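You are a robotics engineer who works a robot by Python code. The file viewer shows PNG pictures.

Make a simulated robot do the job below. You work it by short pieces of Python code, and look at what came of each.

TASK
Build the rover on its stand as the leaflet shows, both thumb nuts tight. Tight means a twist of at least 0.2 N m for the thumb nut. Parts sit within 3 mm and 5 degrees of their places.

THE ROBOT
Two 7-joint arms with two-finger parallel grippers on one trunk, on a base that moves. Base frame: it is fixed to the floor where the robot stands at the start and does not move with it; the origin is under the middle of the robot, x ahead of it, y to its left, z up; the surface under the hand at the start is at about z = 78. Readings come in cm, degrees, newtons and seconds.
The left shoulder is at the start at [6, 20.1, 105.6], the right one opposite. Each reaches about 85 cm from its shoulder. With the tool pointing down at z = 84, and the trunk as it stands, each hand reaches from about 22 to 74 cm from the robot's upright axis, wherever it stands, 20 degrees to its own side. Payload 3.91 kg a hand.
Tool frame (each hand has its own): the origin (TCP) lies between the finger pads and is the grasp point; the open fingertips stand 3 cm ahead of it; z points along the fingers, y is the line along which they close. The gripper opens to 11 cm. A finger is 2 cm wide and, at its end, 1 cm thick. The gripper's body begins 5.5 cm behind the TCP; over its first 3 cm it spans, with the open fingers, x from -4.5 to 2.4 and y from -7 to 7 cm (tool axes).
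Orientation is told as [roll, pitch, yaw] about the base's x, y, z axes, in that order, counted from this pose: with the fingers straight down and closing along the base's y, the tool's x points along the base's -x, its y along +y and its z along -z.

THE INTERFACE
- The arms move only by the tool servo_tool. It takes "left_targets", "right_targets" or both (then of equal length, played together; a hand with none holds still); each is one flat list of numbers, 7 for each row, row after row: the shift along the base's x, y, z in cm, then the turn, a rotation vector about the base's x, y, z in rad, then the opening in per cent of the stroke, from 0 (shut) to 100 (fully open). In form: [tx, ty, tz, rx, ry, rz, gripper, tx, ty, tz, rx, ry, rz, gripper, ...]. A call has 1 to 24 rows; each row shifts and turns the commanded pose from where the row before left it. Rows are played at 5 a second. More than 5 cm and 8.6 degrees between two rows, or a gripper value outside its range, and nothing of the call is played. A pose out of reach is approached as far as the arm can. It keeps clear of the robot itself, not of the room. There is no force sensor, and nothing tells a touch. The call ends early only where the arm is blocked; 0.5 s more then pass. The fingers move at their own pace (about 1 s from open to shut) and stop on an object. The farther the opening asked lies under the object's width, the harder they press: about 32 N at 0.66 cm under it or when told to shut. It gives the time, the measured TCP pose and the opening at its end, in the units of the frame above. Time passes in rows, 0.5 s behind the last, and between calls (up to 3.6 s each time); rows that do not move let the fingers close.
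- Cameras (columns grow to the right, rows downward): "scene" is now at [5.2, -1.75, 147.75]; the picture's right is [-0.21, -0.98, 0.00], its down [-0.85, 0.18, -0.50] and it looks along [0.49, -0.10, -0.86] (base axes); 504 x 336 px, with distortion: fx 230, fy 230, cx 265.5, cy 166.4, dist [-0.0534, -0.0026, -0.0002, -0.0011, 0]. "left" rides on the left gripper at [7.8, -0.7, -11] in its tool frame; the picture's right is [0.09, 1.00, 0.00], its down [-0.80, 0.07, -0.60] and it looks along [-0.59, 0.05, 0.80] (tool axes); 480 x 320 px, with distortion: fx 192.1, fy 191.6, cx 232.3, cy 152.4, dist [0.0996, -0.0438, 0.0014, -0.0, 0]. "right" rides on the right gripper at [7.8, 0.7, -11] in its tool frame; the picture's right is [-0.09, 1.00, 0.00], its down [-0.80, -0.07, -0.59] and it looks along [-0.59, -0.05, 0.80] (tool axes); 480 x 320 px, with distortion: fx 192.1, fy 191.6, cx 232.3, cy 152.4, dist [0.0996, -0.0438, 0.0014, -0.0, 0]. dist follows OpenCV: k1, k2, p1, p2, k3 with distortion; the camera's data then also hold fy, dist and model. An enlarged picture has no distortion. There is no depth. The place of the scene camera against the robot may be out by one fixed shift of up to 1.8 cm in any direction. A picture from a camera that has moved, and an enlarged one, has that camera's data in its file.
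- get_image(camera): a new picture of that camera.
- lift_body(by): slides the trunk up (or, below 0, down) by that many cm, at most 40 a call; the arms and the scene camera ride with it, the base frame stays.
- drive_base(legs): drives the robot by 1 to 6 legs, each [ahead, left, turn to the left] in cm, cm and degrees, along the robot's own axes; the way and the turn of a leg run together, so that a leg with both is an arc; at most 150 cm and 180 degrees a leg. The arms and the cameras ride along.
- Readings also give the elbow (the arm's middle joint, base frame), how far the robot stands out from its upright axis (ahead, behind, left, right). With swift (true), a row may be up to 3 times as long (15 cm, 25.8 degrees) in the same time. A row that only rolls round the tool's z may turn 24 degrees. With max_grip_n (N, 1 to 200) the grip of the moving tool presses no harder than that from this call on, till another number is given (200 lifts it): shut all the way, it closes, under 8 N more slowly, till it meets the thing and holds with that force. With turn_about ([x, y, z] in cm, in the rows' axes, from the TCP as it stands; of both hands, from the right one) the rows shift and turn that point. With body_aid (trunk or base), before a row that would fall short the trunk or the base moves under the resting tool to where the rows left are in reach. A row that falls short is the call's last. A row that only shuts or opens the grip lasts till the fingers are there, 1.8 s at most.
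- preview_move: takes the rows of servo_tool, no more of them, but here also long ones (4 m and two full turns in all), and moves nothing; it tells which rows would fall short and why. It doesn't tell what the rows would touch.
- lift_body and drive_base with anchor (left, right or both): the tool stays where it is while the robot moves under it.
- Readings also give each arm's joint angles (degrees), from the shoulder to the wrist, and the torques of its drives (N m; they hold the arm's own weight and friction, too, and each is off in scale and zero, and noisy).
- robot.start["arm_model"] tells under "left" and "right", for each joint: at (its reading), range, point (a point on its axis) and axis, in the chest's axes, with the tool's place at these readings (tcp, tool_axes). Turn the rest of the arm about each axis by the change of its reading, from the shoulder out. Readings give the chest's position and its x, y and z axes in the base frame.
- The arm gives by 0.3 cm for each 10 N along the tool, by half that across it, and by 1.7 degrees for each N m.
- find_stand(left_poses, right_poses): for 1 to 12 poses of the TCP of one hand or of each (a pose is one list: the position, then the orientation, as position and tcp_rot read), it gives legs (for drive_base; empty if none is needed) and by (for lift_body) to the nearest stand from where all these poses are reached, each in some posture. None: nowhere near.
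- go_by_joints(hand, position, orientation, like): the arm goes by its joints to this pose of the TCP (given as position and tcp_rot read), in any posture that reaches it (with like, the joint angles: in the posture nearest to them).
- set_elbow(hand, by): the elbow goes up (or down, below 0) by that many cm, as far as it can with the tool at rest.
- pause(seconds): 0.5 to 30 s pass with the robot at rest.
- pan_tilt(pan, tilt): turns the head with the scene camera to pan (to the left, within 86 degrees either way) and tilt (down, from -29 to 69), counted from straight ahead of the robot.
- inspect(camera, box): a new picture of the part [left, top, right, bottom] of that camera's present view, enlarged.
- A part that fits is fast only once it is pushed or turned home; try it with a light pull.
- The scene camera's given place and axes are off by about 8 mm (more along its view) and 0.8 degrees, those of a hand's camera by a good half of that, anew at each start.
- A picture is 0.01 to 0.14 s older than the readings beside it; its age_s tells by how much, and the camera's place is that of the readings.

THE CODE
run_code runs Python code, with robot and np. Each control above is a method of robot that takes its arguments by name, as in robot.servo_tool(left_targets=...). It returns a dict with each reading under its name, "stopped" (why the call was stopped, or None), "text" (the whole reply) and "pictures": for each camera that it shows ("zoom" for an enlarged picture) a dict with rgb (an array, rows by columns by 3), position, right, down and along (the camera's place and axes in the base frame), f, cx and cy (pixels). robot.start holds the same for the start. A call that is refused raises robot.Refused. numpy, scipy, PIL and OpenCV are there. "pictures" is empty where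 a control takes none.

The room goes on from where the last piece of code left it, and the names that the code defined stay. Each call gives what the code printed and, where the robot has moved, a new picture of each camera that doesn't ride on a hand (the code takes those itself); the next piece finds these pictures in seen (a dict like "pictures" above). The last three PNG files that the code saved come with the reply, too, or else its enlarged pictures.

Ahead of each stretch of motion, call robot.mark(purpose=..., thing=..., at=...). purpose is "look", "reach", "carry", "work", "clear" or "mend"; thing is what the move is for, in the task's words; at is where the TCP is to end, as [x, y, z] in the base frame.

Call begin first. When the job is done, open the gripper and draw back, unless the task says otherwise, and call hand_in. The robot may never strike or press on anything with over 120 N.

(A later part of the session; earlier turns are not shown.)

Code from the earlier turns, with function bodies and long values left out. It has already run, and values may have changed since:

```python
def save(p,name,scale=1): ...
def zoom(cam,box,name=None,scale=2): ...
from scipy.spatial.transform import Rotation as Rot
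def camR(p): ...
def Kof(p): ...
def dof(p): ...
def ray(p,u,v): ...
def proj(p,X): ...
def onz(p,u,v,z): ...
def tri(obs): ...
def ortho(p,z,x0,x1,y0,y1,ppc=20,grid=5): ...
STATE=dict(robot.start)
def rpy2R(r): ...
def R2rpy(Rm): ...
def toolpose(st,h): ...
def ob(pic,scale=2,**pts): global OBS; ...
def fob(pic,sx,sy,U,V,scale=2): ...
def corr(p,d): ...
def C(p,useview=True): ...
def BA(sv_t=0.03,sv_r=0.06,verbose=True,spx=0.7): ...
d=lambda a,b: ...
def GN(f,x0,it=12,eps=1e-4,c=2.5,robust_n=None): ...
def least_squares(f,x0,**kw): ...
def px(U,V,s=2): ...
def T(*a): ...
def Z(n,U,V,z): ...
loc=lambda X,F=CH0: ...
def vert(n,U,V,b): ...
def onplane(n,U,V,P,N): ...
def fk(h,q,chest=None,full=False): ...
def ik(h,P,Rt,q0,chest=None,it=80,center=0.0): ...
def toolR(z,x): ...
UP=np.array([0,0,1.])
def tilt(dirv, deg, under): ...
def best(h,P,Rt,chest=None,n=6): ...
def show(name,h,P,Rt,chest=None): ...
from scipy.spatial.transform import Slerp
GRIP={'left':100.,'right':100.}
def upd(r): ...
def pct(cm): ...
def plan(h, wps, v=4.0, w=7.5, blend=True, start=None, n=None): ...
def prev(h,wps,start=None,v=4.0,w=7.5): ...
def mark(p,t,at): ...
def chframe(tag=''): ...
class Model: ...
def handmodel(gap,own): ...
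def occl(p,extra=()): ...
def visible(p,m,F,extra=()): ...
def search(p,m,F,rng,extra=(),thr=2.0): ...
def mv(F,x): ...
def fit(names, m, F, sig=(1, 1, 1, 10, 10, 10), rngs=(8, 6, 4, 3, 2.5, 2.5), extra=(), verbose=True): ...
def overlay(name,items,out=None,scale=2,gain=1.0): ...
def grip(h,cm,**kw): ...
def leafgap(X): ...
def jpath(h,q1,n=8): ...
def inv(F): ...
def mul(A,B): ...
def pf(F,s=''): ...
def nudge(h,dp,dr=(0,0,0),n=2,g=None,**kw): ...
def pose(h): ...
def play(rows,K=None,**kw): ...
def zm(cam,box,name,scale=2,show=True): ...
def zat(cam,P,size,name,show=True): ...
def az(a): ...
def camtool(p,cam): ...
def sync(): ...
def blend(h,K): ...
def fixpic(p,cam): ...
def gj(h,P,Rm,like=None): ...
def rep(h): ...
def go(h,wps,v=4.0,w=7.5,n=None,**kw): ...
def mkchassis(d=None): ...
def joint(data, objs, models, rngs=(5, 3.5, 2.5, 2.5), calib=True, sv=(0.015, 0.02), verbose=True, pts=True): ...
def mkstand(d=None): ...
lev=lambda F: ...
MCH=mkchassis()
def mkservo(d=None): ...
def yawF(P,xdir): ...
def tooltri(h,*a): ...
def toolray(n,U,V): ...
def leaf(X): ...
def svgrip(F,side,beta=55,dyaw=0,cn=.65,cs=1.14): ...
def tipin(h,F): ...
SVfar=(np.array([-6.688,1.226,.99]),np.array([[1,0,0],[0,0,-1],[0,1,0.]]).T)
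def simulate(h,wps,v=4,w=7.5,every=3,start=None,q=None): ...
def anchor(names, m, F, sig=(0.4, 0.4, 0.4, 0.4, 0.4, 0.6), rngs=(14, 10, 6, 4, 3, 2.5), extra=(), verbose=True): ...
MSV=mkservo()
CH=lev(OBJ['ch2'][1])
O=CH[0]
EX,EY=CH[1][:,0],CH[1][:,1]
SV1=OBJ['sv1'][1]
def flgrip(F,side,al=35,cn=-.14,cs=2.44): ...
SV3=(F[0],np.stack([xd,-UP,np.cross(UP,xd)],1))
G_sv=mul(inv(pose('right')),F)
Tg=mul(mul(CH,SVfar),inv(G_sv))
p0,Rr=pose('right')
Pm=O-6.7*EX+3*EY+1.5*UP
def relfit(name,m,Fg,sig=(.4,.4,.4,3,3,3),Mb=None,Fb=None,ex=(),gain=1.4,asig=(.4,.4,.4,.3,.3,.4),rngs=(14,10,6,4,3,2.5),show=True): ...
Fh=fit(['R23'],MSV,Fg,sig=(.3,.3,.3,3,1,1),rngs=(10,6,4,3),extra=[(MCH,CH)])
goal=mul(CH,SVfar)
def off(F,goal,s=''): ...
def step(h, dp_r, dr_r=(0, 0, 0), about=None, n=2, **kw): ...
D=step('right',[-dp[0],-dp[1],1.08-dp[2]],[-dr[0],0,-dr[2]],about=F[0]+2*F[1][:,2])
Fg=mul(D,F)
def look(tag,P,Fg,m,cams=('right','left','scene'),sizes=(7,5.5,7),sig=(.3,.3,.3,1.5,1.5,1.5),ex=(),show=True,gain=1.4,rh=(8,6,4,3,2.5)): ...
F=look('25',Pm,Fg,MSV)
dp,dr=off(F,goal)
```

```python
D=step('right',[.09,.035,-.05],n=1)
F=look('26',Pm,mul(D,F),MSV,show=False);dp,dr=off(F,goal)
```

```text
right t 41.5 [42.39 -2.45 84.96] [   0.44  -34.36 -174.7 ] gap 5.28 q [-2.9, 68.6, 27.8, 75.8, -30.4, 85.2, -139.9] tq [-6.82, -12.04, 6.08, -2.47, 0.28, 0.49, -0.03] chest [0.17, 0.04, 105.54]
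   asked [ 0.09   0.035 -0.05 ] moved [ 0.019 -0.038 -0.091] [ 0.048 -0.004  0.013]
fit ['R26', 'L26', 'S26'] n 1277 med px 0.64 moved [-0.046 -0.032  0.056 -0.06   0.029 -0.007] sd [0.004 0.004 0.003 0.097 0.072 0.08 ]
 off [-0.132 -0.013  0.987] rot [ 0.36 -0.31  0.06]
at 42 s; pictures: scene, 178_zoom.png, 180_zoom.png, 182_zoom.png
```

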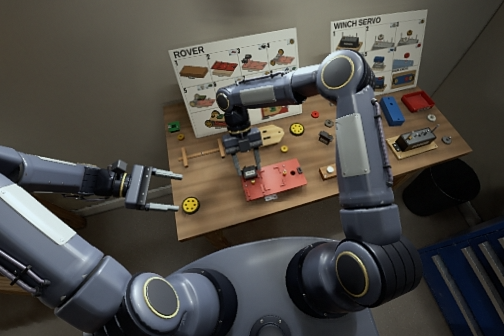

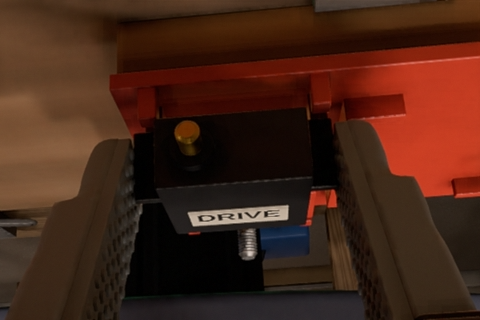

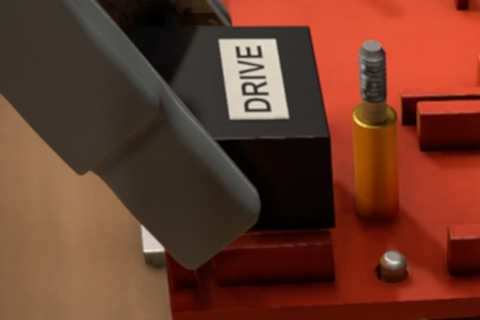

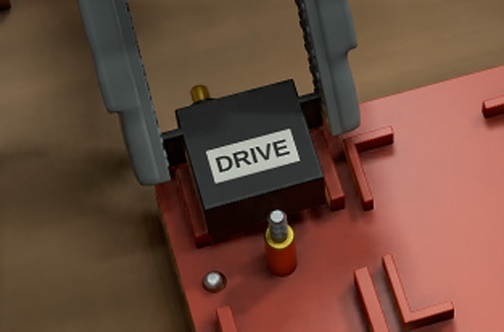

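```python
D=step('right',[.12,.0,0],n=1)
F=look('27',Pm,mul(D,F),MSV,show=False);dp,dr=off(F,goal);overlay('S27',[(MSV,F),(MCH,CH)])
```

```text
right t 42.1 [42.45 -2.56 84.9 ] [   0.42  -34.38 -174.71] gap 5.28 q [-2.7, 68.5, 27.8, 75.9, -30.5, 85.1, -140.0] tq [-6.93, -12.45, 6.55, -2.96, 0.35, 0.64, -0.07] chest [0.17, 0.04, 105.54]
   asked [0.12 0.   0.  ] moved [ 0.119  0.047 -0.055] [-0.02   0.015 -0.025]
fit ['R27', 'L27', 'S27'] n 1257 med px 0.56 moved [ 0.041  0.037 -0.129  0.024  0.057  0.029] sd [0.004 0.004 0.003 0.096 0.071 0.083]
 off [ 0.026 -0.095  0.896] rot [ 0.36 -0.26 -0.02]
at 42 s; pictures: scene, S27.png
```

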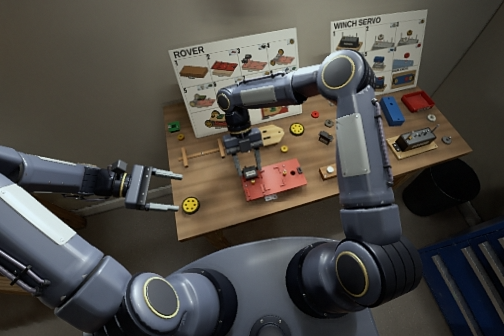

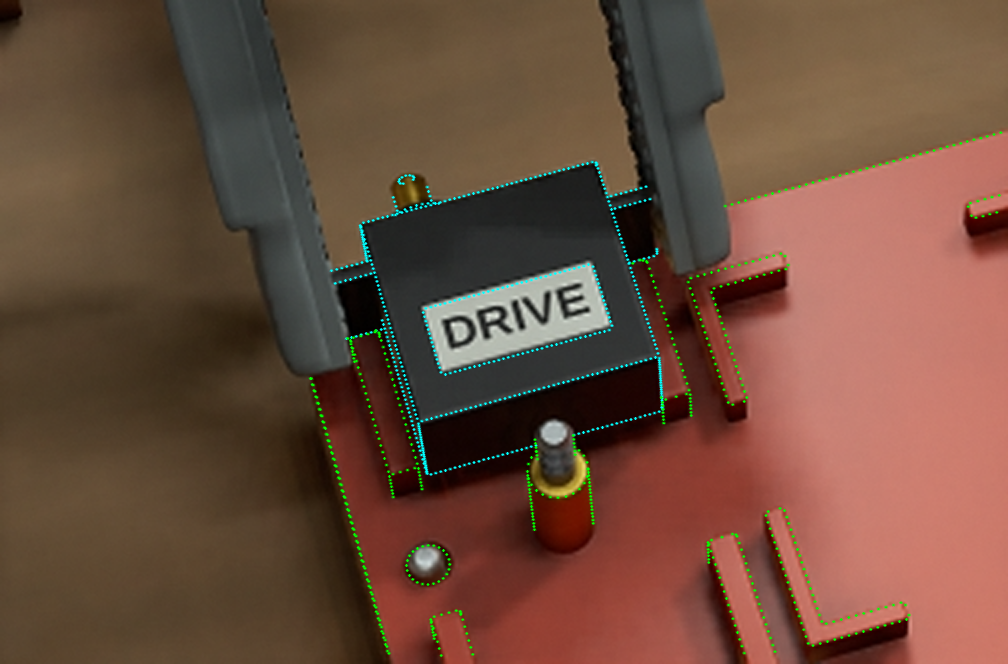

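```python
p0=pose('right')
play({'right':np.array([np.r_[EY*.08,0,0,0,0],np.r_[-UP*.15,0,0,0,0],np.r_[-UP*.3,0,0,0,0]])});rep('right');D=mul(pose('right'),inv(p0))
F=look('28',Pm,mul(D,F),MSV,show=False);dp,dr=off(F,goal);overlay('S28',[(MSV,F),(MCH,CH)]);overlay('L28',[(MSV,F),(MCH,CH)],gain=1.5)
```

```text
right t 43.0 [42.46 -2.46 84.48] [   0.3   -34.57 -174.55] gap 5.28 q [-2.8, 69.3, 27.5, 75.2, -30.7, 85.1, -140.3] tq [-6.9, -12.48, 6.03, -3.64, 0.14, 0.27, -0.06] chest [0.15, 0.04, 105.54]
fit ['R28', 'L28', 'S28'] n 1291 med px 0.64 moved [ 0.095 -0.009  0.171 -0.03  -0.137 -0.224] sd [0.004 0.004 0.003 0.104 0.076 0.083]
 off [0.03  0.091 0.494] rot [ 0.14 -0.39  0.21]
at 43 s; pictures: scene, S28.png, L28.png
```

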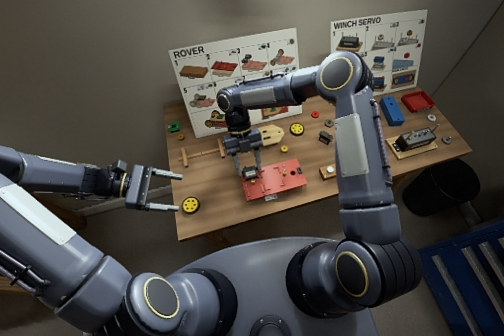

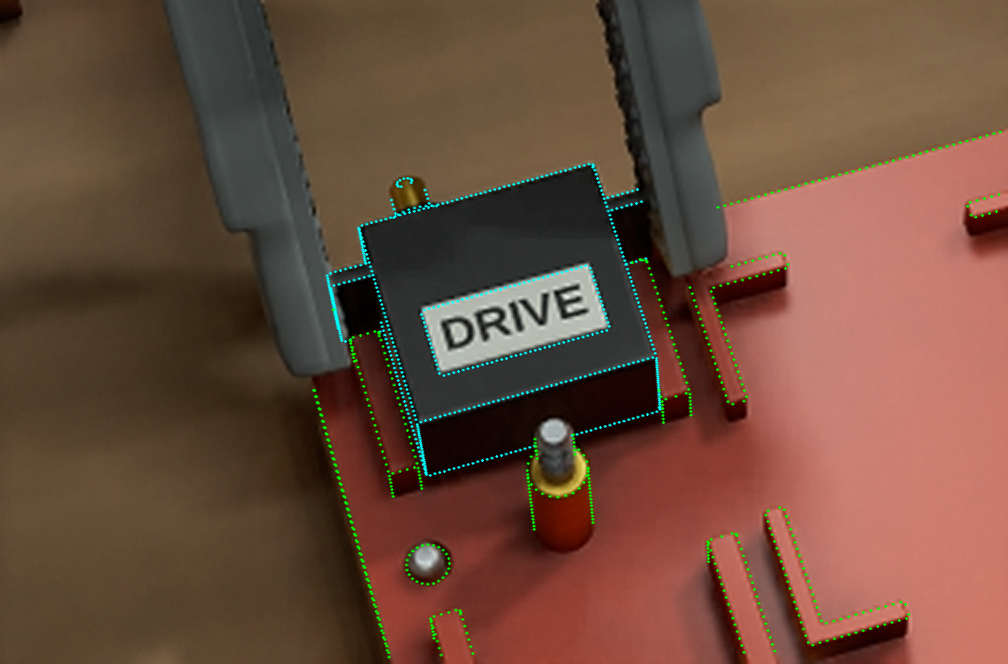

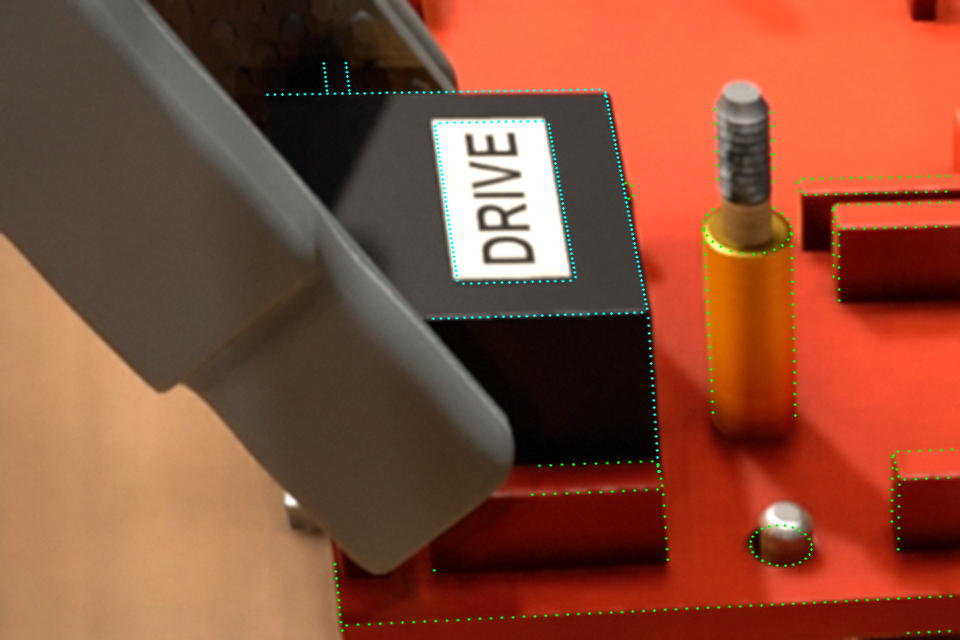

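```python
D=step('right',[0,-.05,-.65],n=3)
F=look('29',Pm,mul(D,F),MSV,show=False);dp,dr=off(F,goal);overlay('L29',[(MSV,F),(MCH,CH)],gain=1.5);overlay('R29',[(MSV,F),(MCH,CH)],gain=1.5)
```

```text
right t 44.1 [42.66 -2.52 84.01] [   0.21  -34.98 -174.58] gap 5.28 q [-2.6, 70.0, 27.5, 74.7, -30.6, 85.2, -140.7] tq [-6.0, -10.2, 4.81, -2.18, -0.07, -0.27, -0.03] chest [0.14, 0.04, 105.56]
   asked [-0.   -0.05 -0.65] moved [ 0.077  0.19  -0.469] [-0.406  0.078 -0.085]
fit ['R29', 'L29', 'S29'] n 1266 med px 0.66 moved [-0.092  0.011 -0.201  0.142  0.006  0.185] sd [0.004 0.005 0.003 0.102 0.074 0.083]
 off [0.007 0.064 0.043] rot [-0.13 -0.12  0.12]
at 44 s; pictures: scene, L29.png, R29.png
```

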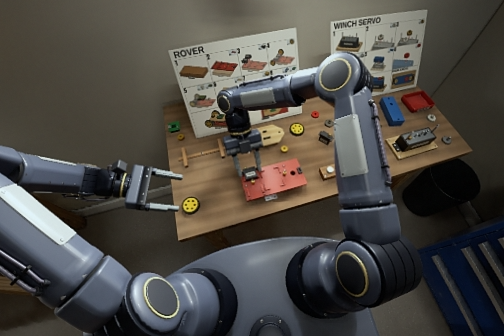

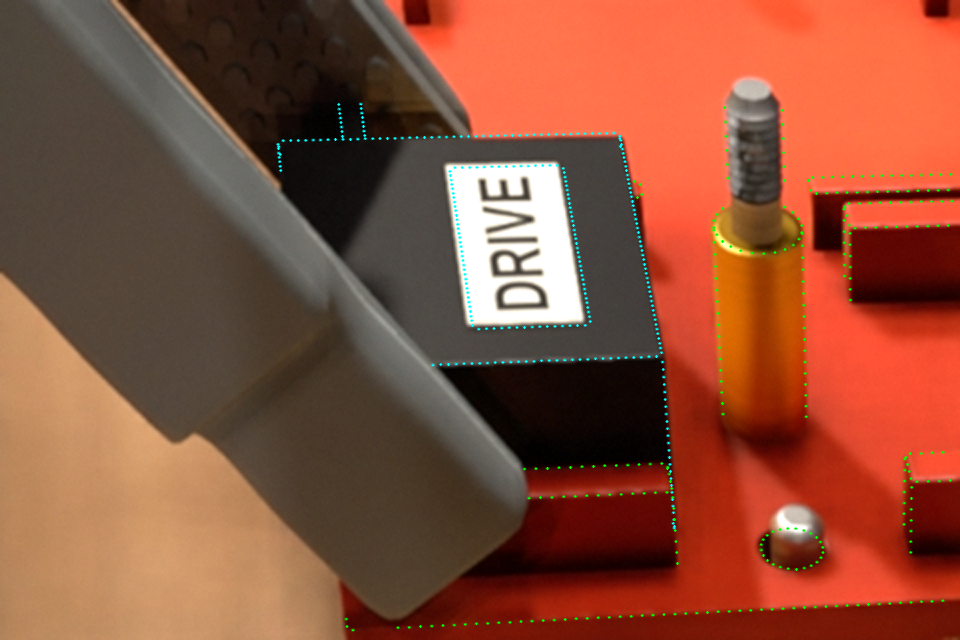

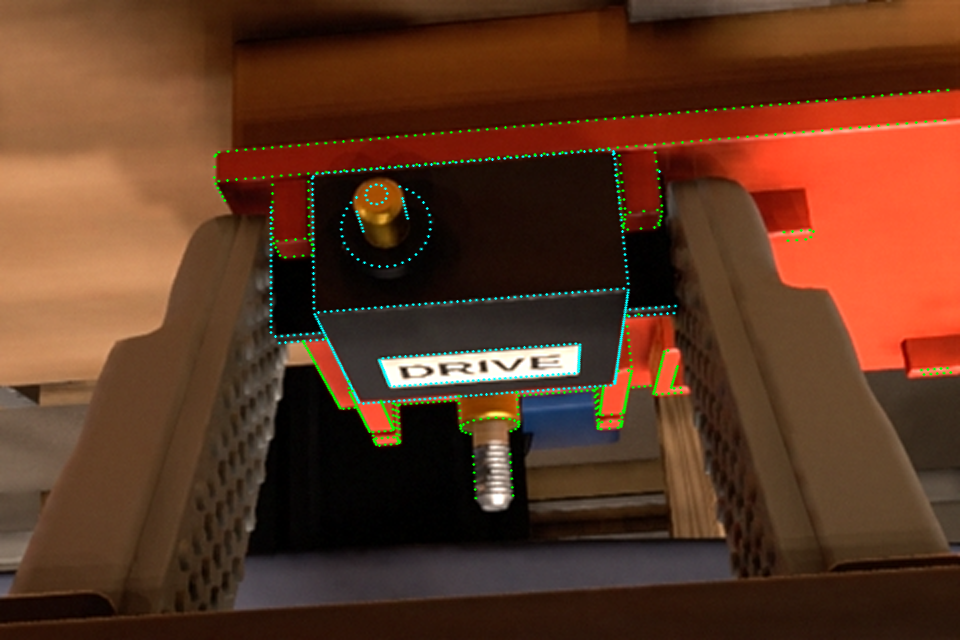

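```python
D=step('right',[0,-.05,-.22],n=1)
F=look('30',Pm,F,MSV,show=False,rh=(4,3,2.5));dp,dr=off(F,goal);SVF=F
Pg,Rg=flgrip(SV1,1);print(Pg,R2rpy(Rg))
p0,Rr=pose('right');sl=Slerp([0,1],Rot.from_matrix([Rr,Rg]))
wps=[(p0-2.2*Rr[:,2]+[0,0,1.5],None,6.4),(p0+[2.5,-3,7],sl(.12).as_matrix()),([45,-17,92],sl(.6).as_matrix()),(Pg-6*Rg[:,2]+[0,0,2.5],sl(.95).as_matrix(),6.8),(Pg-3.5*Rg[:,2]+[0,0,.3],Rg,6.8)]
q=simulate('right',wps+[(Pg,Rg)]);prev('right',wps+[(Pg,Rg)])
SVnear=(np.array([-6.688,-1.226,.99]),np.array([[1,0,0],[0,0,1],[0,-1,0.]]).T)
Pn,Rn=flgrip(mul(CH,SVnear),1);print(Pn,R2rpy(Rn))
w2=[(Pg+[0,0,4],None),(Pg+[-3,3,11],None),([40,-16,95],rpy2R([0,12,70])),(Pn+[0,-3,8],rpy2R([0,-28,15])),(Pn+[0,0,2],Rn)]
simulate('right',w2,start=(Pg,Rg),q=q);
```

```text
right t 44.4 [42.66 -2.52 84.  ] [   0.21  -34.97 -174.57] gap 5.28 q [-2.6, 70.1, 27.5, 74.6, -30.7, 85.2, -140.7] tq [-6.44, -8.76, 3.1, -1.01, -0.24, -0.92, 0.08] chest [0.12, 0.03, 105.56]
   asked [-0.   -0.05 -0.22] moved [ 0.002  0.001 -0.003] [ 0.012 -0.005  0.006]
fit ['R30', 'L30', 'S30'] n 1247 med px 0.63 moved [ 0.002 -0.01  -0.004 -0.215 -0.023  0.078] sd [0.004 0.005 0.003 0.103 0.072 0.084]
 off [0.009 0.06  0.052] rot [-0.34 -0.05  0.14]
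[ 48.998 -30.469  82.015] [  0.009  55.004 132.689]
0 [43.2 -2.5 85.5] [  -3.   70.   28.   72.  -30.   88. -141.] e 0.0 elbow [ 38. -23. 117.] minz 82.4 leaf 8.2
3 [45.1 -6.6 91.1] [  -2.   55.   27.   82.  -34.   82. -133.] e 0.0 elbow [ 34. -25. 124.] minz 87.3 leaf 12.0
6 [ 45.1 -11.7  91.5] [  -3.   43.   21.   98.  -45.   66. -116.] e 0.0 elbow [ 29. -27. 129.] minz 87.4 leaf 16.1
9 [ 45.  -16.9  92. ] [ -8.  35.  12. 112. -63.  54. -92.] e 0.0 elbow [ 25. -27. 133.] minz 87.7 leaf 20.9
12 [ 45.4 -22.9  89.6] [-13.  37.  -2. 123. -95.  50. -52.] e 0.02 elbow [ 26. -25. 132.] minz 85.9 leaf 20.6
15 [ 47.  -28.3  84.5] [  -9.   52.   -9.  122. -122.   61.  -16.] e 0.01 elbow [ 32. -23. 126.] minz 81.9 leaf 16.9
17 [ 49.  -30.5  82. ] [  -6.   56.  -11.  117. -126.   59.  -14.] e 0.0 elbow [ 34. -24. 124.] minz 79.5 leaf 14.1
every row is in reach
[31.778 -3.628 83.986] [ -0.    -35.      5.608]
0 [ 49.  -30.5  83.6] [  -7.   53.  -11.  118. -125.   58.  -16.] e 0.0 elbow [ 33. -24. 126.] minz 81.0 leaf 14.9
3 [ 46.  -27.4  93. ] [ -17.   36.   -9.  127. -109.   59.  -29.] e 0.0 elbow [ 25. -24. 133.] minz 90.5 leaf 22.0
6 [ 44.2 -24.   93.6] [-19.  34.  -4. 120. -81.  59. -34.] e 0.0 elbow [ 24. -24. 134.] minz 90.2 leaf 22.0
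9 [ 42.4 -20.6  94.2] [-18.  32.  -0. 114. -59.  61. -35.] e 0.0 elbow [ 23. -25. 134.] minz 90.4 leaf 22.3
12 [ 40.7 -17.3  94.8] [-15.  30.   3. 110. -41.  62. -31.] e 0.0 elbow [ 22. -26. 135.] minz 91.4 leaf 22.9
15 [ 38.3 -14.1  94.4] [-15.  26.   3. 116. -33.  51. -16.] e 0.0 elbow [ 20. -27. 136.] minz 91.0 leaf 25.2
18 [ 35.6 -11.   93.4] [-23.  21.  -1. 128. -38.  33.  11.] e 0.0 elbow [ 17. -26. 137.] minz 89.7 leaf 28.8
21 [32.9 -7.9 92.4] [-50.  23. -23. 140. -66.  14.  67.] e 0.01 elbow [ 14. -21. 138.] minz 89.0 leaf 32.9
24 [31.8 -4.2 87. ] [ -45.   43.   -3.  143. -125.   38.  156.] e 0.0 elbow [ 22. -13. 134.] minz 84.0 leaf 33.4
25 [31.8 -3.6 86. ] [ -42.   48.    2.  143. -124.   44.  159.] e 0.0 elbow [ 25. -12. 133.] minz 83.0 leaf 33.2
at 44 s; pictures: scene, 214_zoom.png, 216_zoom.png, 218_zoom.png
```

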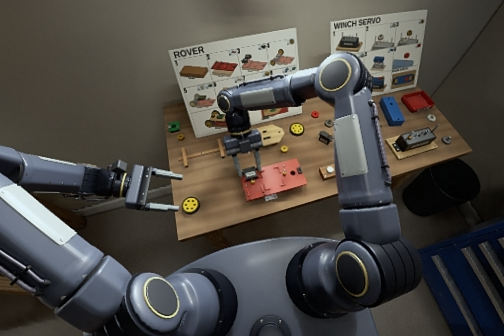

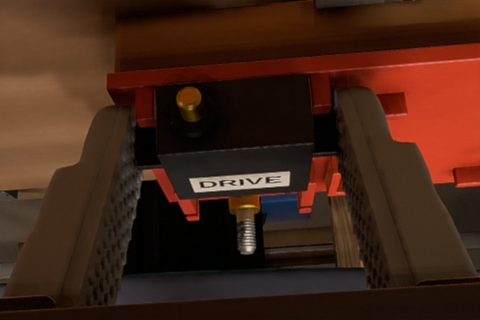

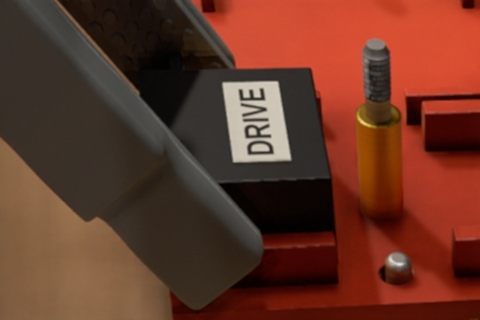

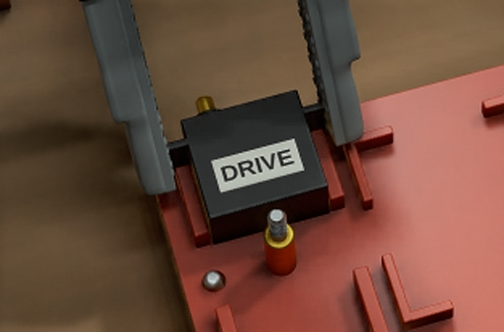

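```python
mark('clear','far servo',p0+[2.5,-3,7])
play({'right':np.array([np.r_[UP*.38+EY*.15,0,0,0,0],np.r_[np.zeros(6),pct(6.3)]])});rep('right')
mark('reach','near servo',Pg)
go('right',wps,v=3.8,w=7.5)
zat('right',SV1[0]+UP*2.5,6.5,'R31',show=False)
F=fit(['R31'],MSV,SV1,sig=(.5,.5,.3,.2,.2,3),rngs=(14,10,6,4,3));pf(F);overlay('R31',[(MSV,F)],gain=1.5)
zat('left',O-6.7*EX+2*EY+UP,7,'L31')
```

```text
right t 45.3 [42.66 -2.6  84.17] [   0.37  -34.57 -174.66] gap 6.31 q [-2.7, 69.8, 27.4, 75.0, -30.8, 84.9, -140.5] tq [-7.37, -12.6, 6.09, -2.27, 0.24, 0.45, 0.0] chest [0.16, 0.04, 105.54]
right t 49.2 [ 46.91 -28.35  84.02] [  0.36  55.11 132.91] gap 6.77 q [-7.5, 52.8, -6.9, 122.7, -121.9, 63.6, -15.6] tq [-5.12, -9.13, 1.03, -1.42, -0.24, 0.84, -0.08] chest [0.13, 0.01, 105.55]
   err [ 0.148 -0.014  0.304] [ 0.215 -0.072  0.067]
fit ['R31'] n 541 med px 0.33 moved [-0.109  0.218  0.005  0.102 -0.015 -0.067] sd [0.006 0.01  0.019 0.107 0.117 0.131]
 [ 50.313 -32.058  77.887] [ 0.1  -0.01 42.61]
at 49 s; pictures: scene, R31.png, L31.png
```

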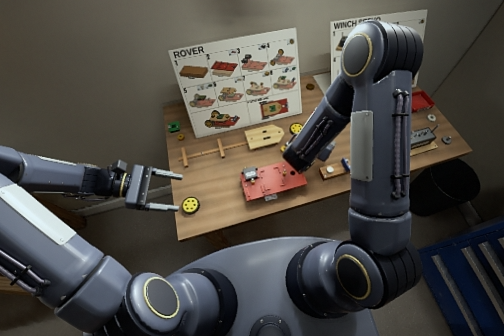

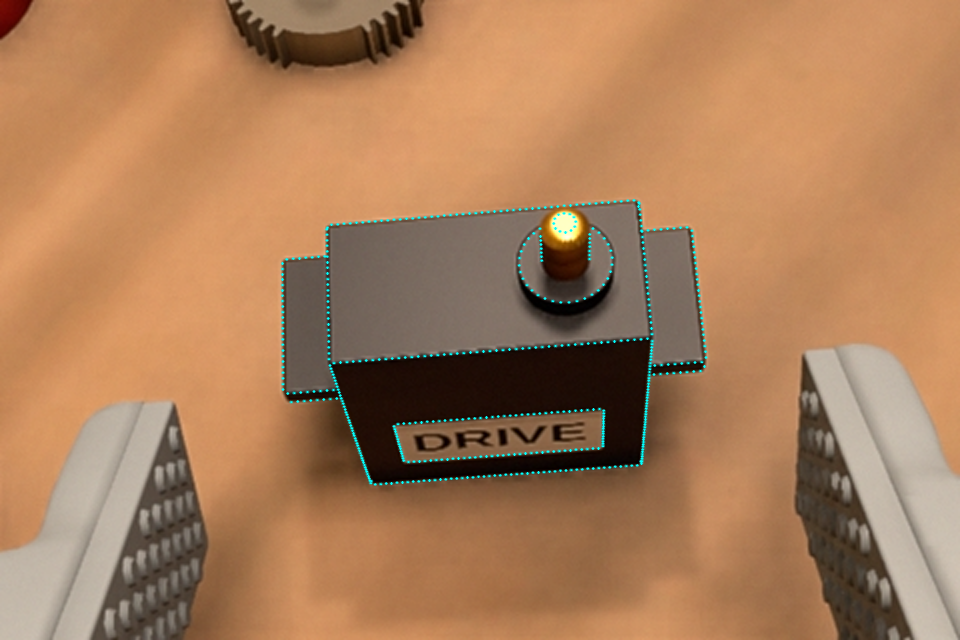

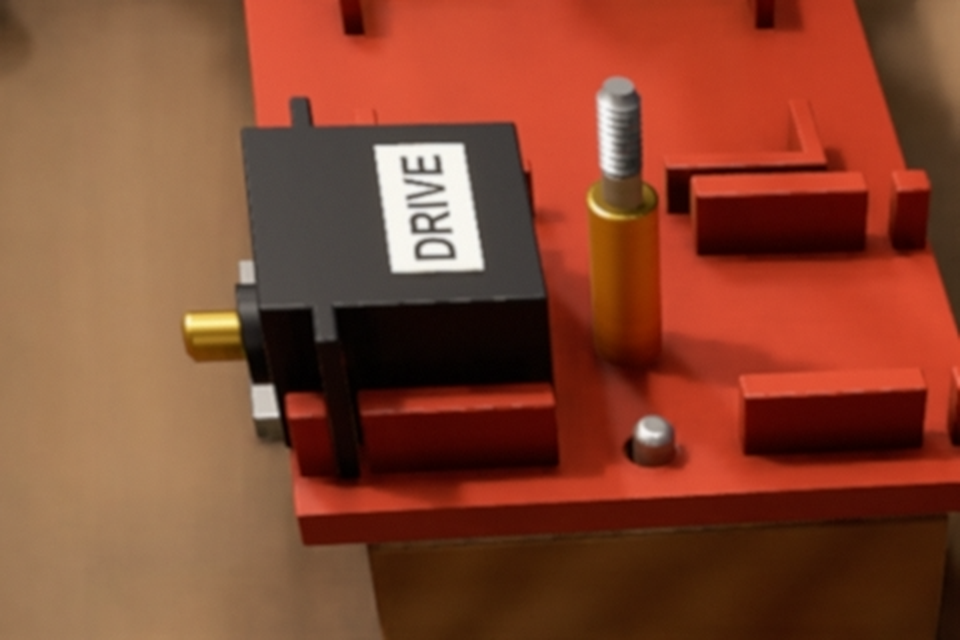

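```python
SV1=lev(F);Pg,Rg=flgrip(SV1,1,cn=-.22,cs=2.42)
go('right',[(Pg,Rg)],v=1.5)
zat('right',SV1[0]+UP*2.5,5.5,'R32',show=False)
F=fit(['R32'],MSV,SV1,sig=(.5,.5,.3,.2,.2,3),rngs=(14,10,6,4,3));pf(F);overlay('R32',[(MSV,F)],gain=1.5);print(tipin('right',F));pf(mul(inv(pose('right')),F),'in tool')
```

```text
right t 50.7 [ 49.12 -30.48  81.93] [  0.54  54.98 133.15] gap 6.77 q [-4.0, 55.6, -8.8, 117.9, -126.0, 60.8, -15.8] tq [-5.59, -9.42, 0.69, -1.45, -0.2, 0.87, -0.06] chest [0.14, 0.01, 105.54]
   err [-0.297  0.034  0.073] [ 0.192 -0.242 -0.092]
fit ['R32'] n 541 med px 0.42 moved [ 0.186 -0.138 -0.089  0.229 -0.04   0.005] sd [0.006 0.007 0.015 0.094 0.107 0.108]
 [ 50.544 -32.034  77.798] [ 0.23 -0.04 42.62]
[array([ 0.01, -0.85,  3.22]), array([ 0.01, -0.3 ,  2.44]), array([0.  , 0.25, 1.65])]
in tool [-2.17  -0.009  4.096] [-124.79    0.13  -89.66]
at 51 s; pictures: scene, R32.png
```

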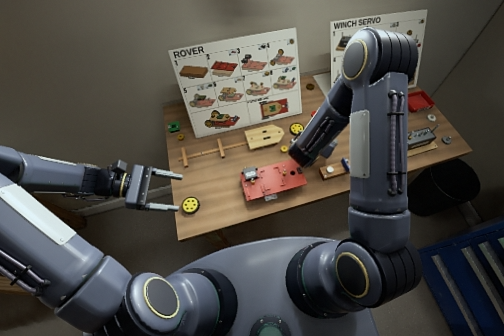

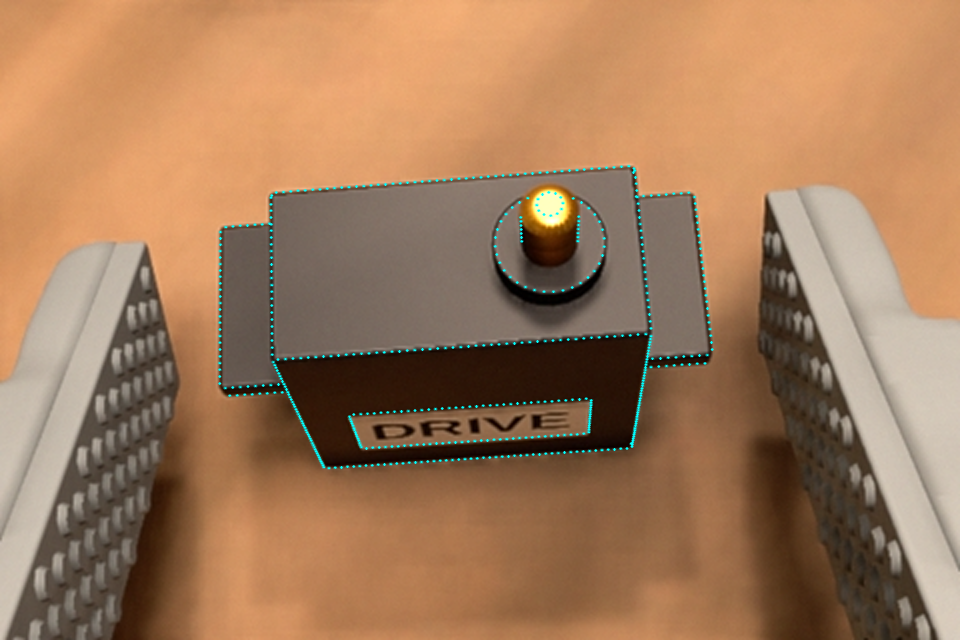

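```python
grip('right',0)
zat('right',SV1[0]+UP*2.5,5.5,'R33',show=False)
F=fit(['R33'],MSV,F,sig=(.5,.5,.3,2,2,3),rngs=(10,6,4,3));G_sv=mul(inv(pose('right')),F);pf(G_sv,'in tool');overlay('R33',[(MSV,F)],gain=1.5)
goal=mul(CH,SVnear);Tg=mul(goal,inv(G_sv));print(Tg[0],R2rpy(Tg[1]));Pn,Rn=Tg;Pg,Rg=pose('right')
w2=[(Pg+[0,0,3.5],None),(Pg+[-3,2.5,8],rpy2R([0,42,122])),([39,-18,92],rpy2R([0,8,68])),(Pn+[-.3,-3,6.5],rpy2R([0,-28,15])),(Pn-.5*EY+[0,0,3.2],Rn),(Pn+[0,0,1.7],Rn)]
simulate('right',w2);prev('right',w2+[(Pn,Rn)])
```

```text
right t 51.8 [ 49.08 -30.4   82.06] [  0.01  54.87 132.75] gap 5.3 q [-3.9, 55.4, -8.7, 118.0, -126.2, 60.7, -15.5] tq [-5.21, -9.15, 0.72, -0.58, 0.05, 0.56, -0.07] chest [0.14, 0.02, 105.55]
fit ['R33'] n 519 med px 0.5 moved [0.046 0.128 0.052 0.038 0.055 0.069] sd [0.007 0.008 0.018 0.108 0.126 0.114]
in tool [-2.254 -0.016  4.114] [-124.86   -0.04  -89.98]
[31.708 -3.616 83.796] [ -0.055 -34.865   5.633]
0 [ 49.1 -30.4  83.6] [  -5.   53.   -9.  118. -125.   59.  -18.] e 0.0 elbow [ 33. -25. 125.] minz 81.1 leaf 14.9
3 [ 46.  -27.8  90.1] [-10.  37.  -5. 119. -91.  53. -40.] e 0.02 elbow [ 26. -26. 132.] minz 87.2 leaf 19.7
6 [ 43.5 -24.4  90.8] [-10.  34.   0. 116. -69.  55. -39.] e 0.0 elbow [ 25. -27. 133.] minz 87.2 leaf 20.4
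9 [ 41.1 -20.9  91.4] [ -8.  32.   4. 114. -51.  55. -34.] e 0.0 elbow [ 23. -28. 134.] minz 87.9 leaf 21.6
12 [ 38.5 -17.3  91.9] [ -6.  28.   7. 117. -37.  50. -24.] e 0.0 elbow [ 22. -29. 134.] minz 88.7 leaf 23.6
15 [ 35.9 -13.3  91.3] [-14.  23.   3. 128. -40.  32.   3.] e 0.0 elbow [ 19. -28. 136.] minz 87.7 leaf 27.1
18 [33.2 -9.3 90.7] [-42.  25. -20. 139. -66.  13.  58.] e 0.01 elbow [ 16. -22. 138.] minz 87.2 leaf 31.2
21 [31.3 -4.8 88.3] [-93.  62. -58. 145. -42. -22.  85.] e 0.0 elbow [  4.   3. 131.] minz 85.2 leaf 34.2
23 [31.7 -3.6 85.5] [-95.  73. -53. 142. -30. -25.  88.] e 0.0 elbow [  3.   7. 126.] minz 82.5 leaf 33.0
right hand would fall short: row 24 (row 24: the arm would meet the robot's body; short by 1.2 cm and 0.0 degrees; the last pose is in reach with the trunk moved by -5.0 cm; with body_aid the robot looks for a place from which the rows are in reach)
at 52 s; pictures: scene, R33.png
```

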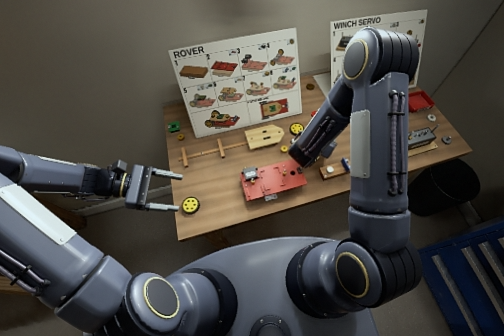

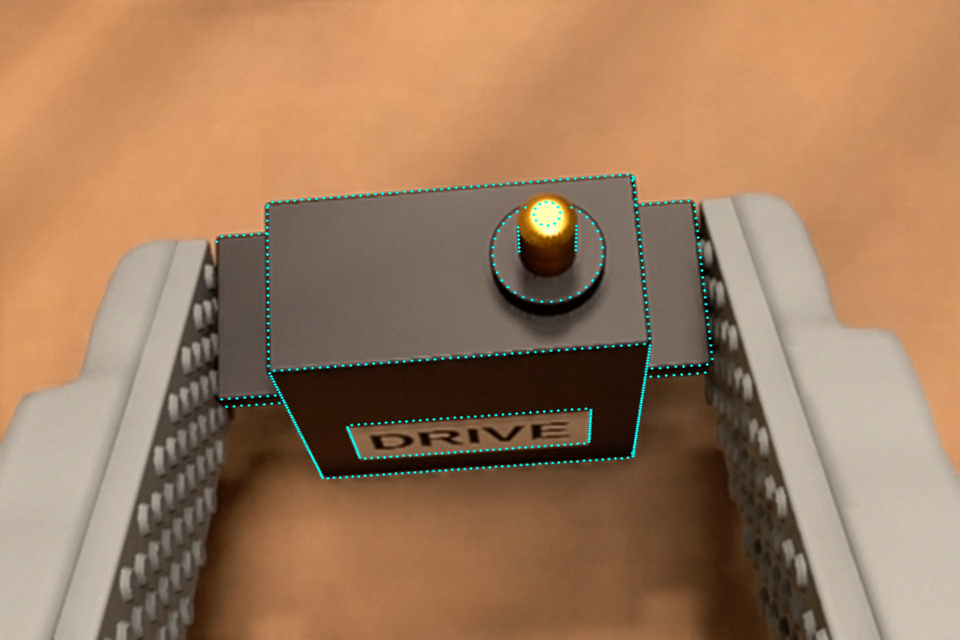

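```python
Rwn=tilt(EY,35,True);Pwn=O-7.7*EX-7.6*EY+UP-3*Rwn[:,2]
pl=lambda P,Rm:[float(x) for x in np.r_[P,R2rpy(Rm)]]
print(robot.find_stand(right_poses=[pl(Pn,Rn)])['text'])
print(robot.find_stand(left_poses=[pl(Pwn,Rwn)])['text'],Pwn)
for back in(6,8,10):
    ch=np.array(STATE['chest position'])-[back,0,0]
    show('near servo %d'%back,'right',Pn,Rn,ch);show('near wheel','left',Pwn,Rwn,ch)
ch=np.array(STATE['chest position'])-[8,0,0]
Rwf=tilt(-EY,35,True);show('far wheel','right',O-7.7*EX+7.6*EY+UP-3*Rwf[:,2],Rwf,ch)
show('board','left',[68,21,81.5],rpy2R([0,0,0]),ch);show('nutA','left',[62,19.7,81],rpy2R([0,0,0]),ch);show('battery','right',[52,-52,81],rpy2R([0,0,45]),ch)
```

```text
legs: []
by: -10.0
legs: []
by: -10.0 [27.735 -3.008 84.177]
near servo 6 right [31.7 -3.6 83.8] [ -0. -35.   6.]
     [  -3.   58.   31.  134. -126.   62.  131.] elbow [ 29. -25. 123.]
     [-44.  52. -12. 134.  44. -33. -17.] elbow [ 19. -10. 131.]
     [-88.  85. -61. 134. 136.  34. -79.] elbow [  1.  10. 120.]
     [-73.  66. -43. 134.  -6. -22.  49.] elbow [  9.   3. 129.]
near wheel left [27.7 -3.  84.2] [ -0. -35.   6.]
     [ -93.   71.  -42.  126. -138.    1. -151.] elbow [ -1.  -6. 127.]
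     [-61.  57.  -9. 126.  82. -34. -25.] elbow [ 14.   3. 131.]
     [-95.  74. -45. 126. 101.   3. -28.] elbow [ -3.  -7. 126.]
     [ -45.   57.    9.  126. -102.   49.  151.] elbow [ 20.   8. 130.]
     [-93.  72. -43. 126.  -1.  -1.  72.] elbow [ -2.  -6. 127.]
     [-92.  71. -42. 126.  65.  -1.   6.] elbow [ -1.  -6. 127.]
near servo 8 right [31.7 -3.6 83.8] [ -0. -35.   6.]
     [  -2.   57.   30.  130. -125.   59.  128.] elbow [ 26. -25. 123.]
     [-42.  52. -13. 130.  44. -31. -20.] elbow [ 18. -10. 131.]
     [-85.  84. -61. 130. 134.  33. -80.] elbow [  1.  10. 120.]
     [-70.  65. -44. 130.  -8. -20.  48.] elbow [  8.   2. 129.]
near wheel left [27.7 -3.  84.2] [ -0. -35.   6.]
     [ -89.   71.  -43.  124. -140.    1. -152.] elbow [ -1.  -6. 127.]
     [-60.  58. -11. 124.  81. -32. -28.] elbow [ 12.   3. 131.]
     [-92.  74. -46. 124. 101.   4. -31.] elbow [ -3.  -7. 126.]
     [ -43.   57.    8.  124. -102.   48.  148.] elbow [ 19.   8. 129.]
     [-89.  72. -43. 124.  -4.  -1.  72.] elbow [ -2.  -6. 127.]
     [-88.  71. -42. 124.  62.  -1.   6.] elbow [ -1.  -6. 127.]
near servo 10 right [31.7 -3.6 83.8] [ -0. -35.   6.]
     [  -2.   56.   28.  127. -124.   56.  125.] elbow [ 24. -26. 124.]
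     [-41.  52. -14. 127.  45. -29. -23.] elbow [ 16. -11. 131.]
     [-81.  83. -61. 127. 132.  31. -81.] elbow [  1.  10. 121.]
     [-67.  65. -44. 127. -10. -19.  47.] elbow [  8.   1. 129.]
near wheel left [27.7 -3.  84.2] [ -0. -35.   6.]
     [ -85.   71.  -43.  121. -141.    1. -153.] elbow [ -2.  -6. 127.]
     [-59.  58. -13. 121.  82. -30. -31.] elbow [ 11.   3. 131.]
     [-88.  73. -46. 121.  99.   3. -32.] elbow [ -3.  -7. 126.]
     [ -41.   57.    6.  121. -102.   46.  145.] elbow [ 17.   9. 129.]
     [-86.  72. -44. 121.  -6.  -0.  72.] elbow [ -2.  -6. 127.]
     [-85.  71. -43. 121.  58.  -1.   7.] elbow [ -1.  -6. 127.]
far wheel right [46.3 -1.2 84.2] [   0.  -35. -174.]
     [ -12.   89.   21.   25.  -29.  109. -158.] elbow [ 31. -14. 109.]
board left [68.  21.  81.5] [0. 0. 0.]
nutA left [62.  19.7 81. ] [0. 0. 0.]
     [  3.  85.  15.  18. -36.  79.   6.] elbow [ 32.  23. 108.]
     [ -5.  87. -38.  18.  19.  77.  -3.] elbow [ 32.  18. 108.]
battery right [ 52 -52  81] [ 0.  0. 45.]
     [ 32.  70.   7.  29. -25.  72. -69.] elbow [ 25. -40. 111.]
     [ 25.  71. -23.  29.   5.  71. -77.] elbow [ 27. -36. 112.]
at 52 s; pictures: scene
```

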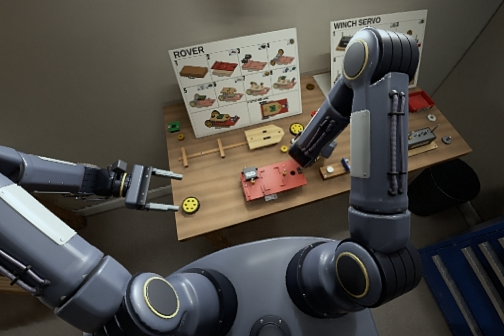

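```python
for dx,dz in[(0,6),(0,10),(0,14),(3,0),(5,0),(3,6)]:
    sh=np.array([dx,0,dz]);print('--- back',dx,'down',dz)
    prev('right',[(w[0]+sh,)+tuple(w[1:]) for w in w2+[(Pn-[0,0,.5],Rn)]])
    prev('left',[(np.array([36,12,95])+sh,rpy2R([0,10,35])),(Pwn+[-1,3,6]+sh,Rwn),(Pwn-.5*EY+sh,Rwn),(Pwn+2*EY+sh,Rwn)])
ch=np.array(STATE['chest position'])-[0,0,10]
show('near servo','right',Pn,Rn,ch);show('near wheel','left',Pwn,Rwn,ch);show('far wheel','right',O-7.7*EX+7.6*EY+UP-3*Rwf[:,2],Rwf,ch);show('board','left',[68,21,81.5],rpy2R([0,0,0]),ch)
```

```text
--- back 0 down 6
every row is in reach
every row is in reach
--- back 0 down 10
every row is in reach
every row is in reach
--- back 0 down 14
every row is in reach
every row is in reach
--- back 3 down 0
every row is in reach
left hand would fall short: row 20 (row 20: the arm would meet the robot's body; short by 2.0 cm and 0.0 degrees; the last pose is in reach with the trunk moved by -5.0 cm; with body_aid the robot looks for a place from which the rows are in reach)
--- back 5 down 0
every row is in reach
left hand would fall short: row 20 (row 20: the arm would meet the robot's body; short by 1.8 cm and 0.0 degrees; another posture of the arm reaches the last pose; with body_aid the robot looks for a place from which the rows are in reach)
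--- back 3 down 6
every row is in reach
every row is in reach
near servo right [31.7 -3.6 83.8] [ -0. -35.   6.]
     [-47.  27.   3. 142. -95.  37. 128.] elbow [ 17. -20. 128.]
     [ 75. -53. 113. 142.  92.  10. -48.] elbow [ -1.  -3. 124.]
near wheel left [27.7 -3.  84.2] [ -0. -35.   6.]
     [-116.   57.  -58.  131.   13.   20.   57.] elbow [ -6.   3. 122.]
     [-66.  36.   2. 131. 110. -46. -48.] elbow [ 14.  12. 127.]
     [-61.  37.   8. 131. -72.  49. 133.] elbow [ 16.  13. 127.]
     [-100.   43.  -37.  131.  -41.   25.  108.] elbow [  2.   7. 126.]
far wheel right [46.3 -1.2 84.2] [   0.  -35. -174.]
     [  -8.   66.   29.   61.  -26.  101. -143.] elbow [ 37. -21. 110.]
board left [68.  21.  81.5] [0. 0. 0.]
     [  2.  69.  14.  33. -33.  82.   9.] elbow [ 37.  26. 107.]
     [-11.  72. -38.  33.  16.  80.  -5.] elbow [ 37.  18. 108.]
at 52 s; pictures: scene
```

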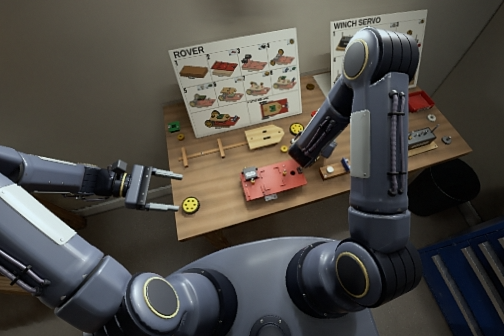

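```python
mark('carry','near servo',Pn)
go('right',[(Pg+[0,0,3],None),(Pg+[-1,1,5.5],None)],v=2.5)
r=upd(robot.lift_body(by=-10,anchor='both'));sync();rep('right');rep('left');print(r['text'][:200])
Fg=mul(pose('right'),G_sv);zat('right',Fg[0]+Fg[1][:,2]*2.5,5.5,'R34',show=False)
F=fit(['R34'],MSV,Fg,sig=(.3,.3,.3,3,2,2),rngs=(10,6,4,3));pf(mul(inv(pose('right')),F),'in tool')
w2=[(Pg+[-3.5,3,8],rpy2R([0,42,122])),([39,-18,92],rpy2R([0,8,68])),(Pn+[-.3,-3,6.5],rpy2R([0,-28,15])),(Pn-.5*EY+[0,0,3.2],Rn),(Pn+[0,0,1.8],Rn)]
simulate('right',w2);prev('right',w2+[(Pn,Rn)])
```

```text
right t 53.3 [ 47.91 -29.33  87.68] [  0.13  54.72 132.69] gap 5.3 q [-8.4, 45.3, -7.9, 123.1, -119.2, 59.5, -22.3] tq [-5.71, -9.1, 0.8, -2.07, -0.32, 1.05, -0.01] chest [0.14, 0.01, 105.54]
   err [ 0.17  -0.075 -0.118] 
right t 55.3 [ 48.13 -29.4   87.69] [  0.02  54.82 132.7 ] gap 5.3 q [-12.9, 27.8, -5.9, 123.6, -104.6, 57.1, -43.0] tq [-3.98, -6.84, 1.44, -3.82, -0.49, 0.85, 0.01] chest [0.28, 0.02, 95.86]
left t 55.3 [36.1  20.57 88.28] [ 0.55 62.18 82.45] gap 8.52 q [19.3, 25.9, -9.5, 109.8, 36.2, 78.4, 36.1] tq [-3.84, -11.29, 1.56, -3.44, 0.71, 0.68, 0.02] chest [0.28, 0.02, 95.86]
t: 55.3
left_position: [36.05, 20.58, 88.35]
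left_tcp_rot: [0.5, 62.2, 82.2]
left_finger_gap: 8.52
left_joint angles: [19.3, 25.9, -9.5, 109.8, 36.2, 78.4, 36.1]
left_joint torques: [-3.84, -11.29, 1.
fit ['R34'] n 515 med px 0.51 moved [-0.002 -0.004 -0.009  0.028  0.132 -0.028] sd [0.007 0.008 0.018 0.11  0.126 0.115]
in tool [-2.259 -0.014  4.122] [-124.84   -0.14  -90.07]
0 [ 47.7 -29.1  88.1] [ -13.   27.   -5.  122. -100.   57.  -46.] e 0.0 elbow [ 21. -27. 125.] minz 85.5 leaf 18.1
3 [ 44.9 -26.5  90.2] [-15.  22.  -2. 116. -71.  61. -58.] e 0.0 elbow [ 19. -28. 126.] minz 87.1 leaf 20.2
6 [ 42.7 -23.3  90.9] [-16.  22.   1. 111. -53.  66. -52.] e 0.0 elbow [ 18. -28. 127.] minz 87.3 leaf 20.9
9 [ 40.5 -20.2  91.6] [-16.  20.   2. 108. -38.  69. -43.] e 0.0 elbow [ 17. -28. 127.] minz 88.1 leaf 22.0
12 [ 38.2 -16.8  91.8] [-16.  16.   2. 112. -27.  64. -30.] e 0.0 elbow [ 15. -29. 127.] minz 88.6 leaf 24.0
15 [ 35.6 -13.   91.2] [-21.   9.   2. 122. -26.  50.  -6.] e 0.0 elbow [ 11. -30. 128.] minz 87.7 leaf 27.4
18 [33.1 -9.1 90.7] [-29.   6.   3. 133. -37.  37.  32.] e 0.01 elbow [  9. -30. 128.] minz 87.2 leaf 31.4
21 [31.3 -4.8 88.2] [-45.  15.   4. 141. -73.  35.  99.] e 0.0 elbow [ 12. -26. 129.] minz 85.1 leaf 34.2
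23 [31.7 -3.6 85.6] [-48.  24.   2. 141. -88.  36. 121.] e 0.0 elbow [ 15. -21. 128.] minz 82.6 leaf 33.0
every row is in reach
at 55 s; pictures: scene, 263_zoom.png
```

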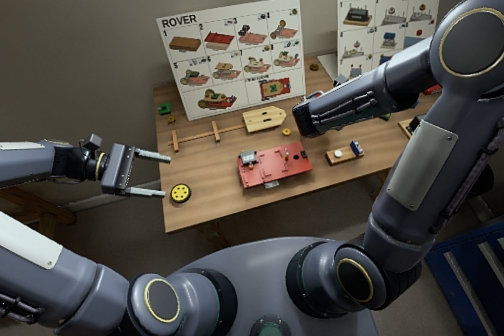

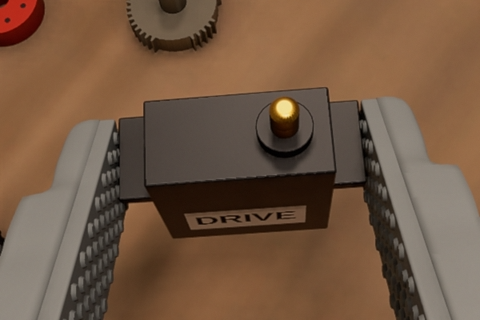

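```python
w2=[(Pg+[-3.5,3,8.5],rpy2R([0,42,122])),([38,-18,93.5],rpy2R([0,8,68])),(Pn+[-1,-3,7.5],rpy2R([0,-28,15])),(Pn-.7*EY+[0,0,3.4],Rn),(Pn-.1*EY+[0,0,1.9],Rn)]
go('right',w2,v=3.0,w=6.5)
Pm=O-6.7*EX-3*EY+1.5*UP;Fg=mul(pose('right'),G_sv);off(Fg,goal,'pred')
zat('right',Pm,7,'R35');zat('left',Pm,5.5,'L35');zat('scene',Pm,7,'S35')
```

```text
right t 61.6 [31.41 -3.64 85.44] [ -0.22 -34.49   5.64] gap 5.3 q [-44.9, 22.8, 7.0, 141.2, -85.6, 38.8, 119.3] tq [-3.11, -4.45, 1.77, -3.93, -0.23, 0.45, -0.11] chest [0.21, 0.05, 95.63]
   err [0.202 0.009 0.253] [ 0.172 -0.357  0.089]
pred off [ 0.001 -0.315  1.62 ] rot [-0.37 -0.14 -0.09]
at 62 s; pictures: scene, R35.png, L35.png, S35.png
```

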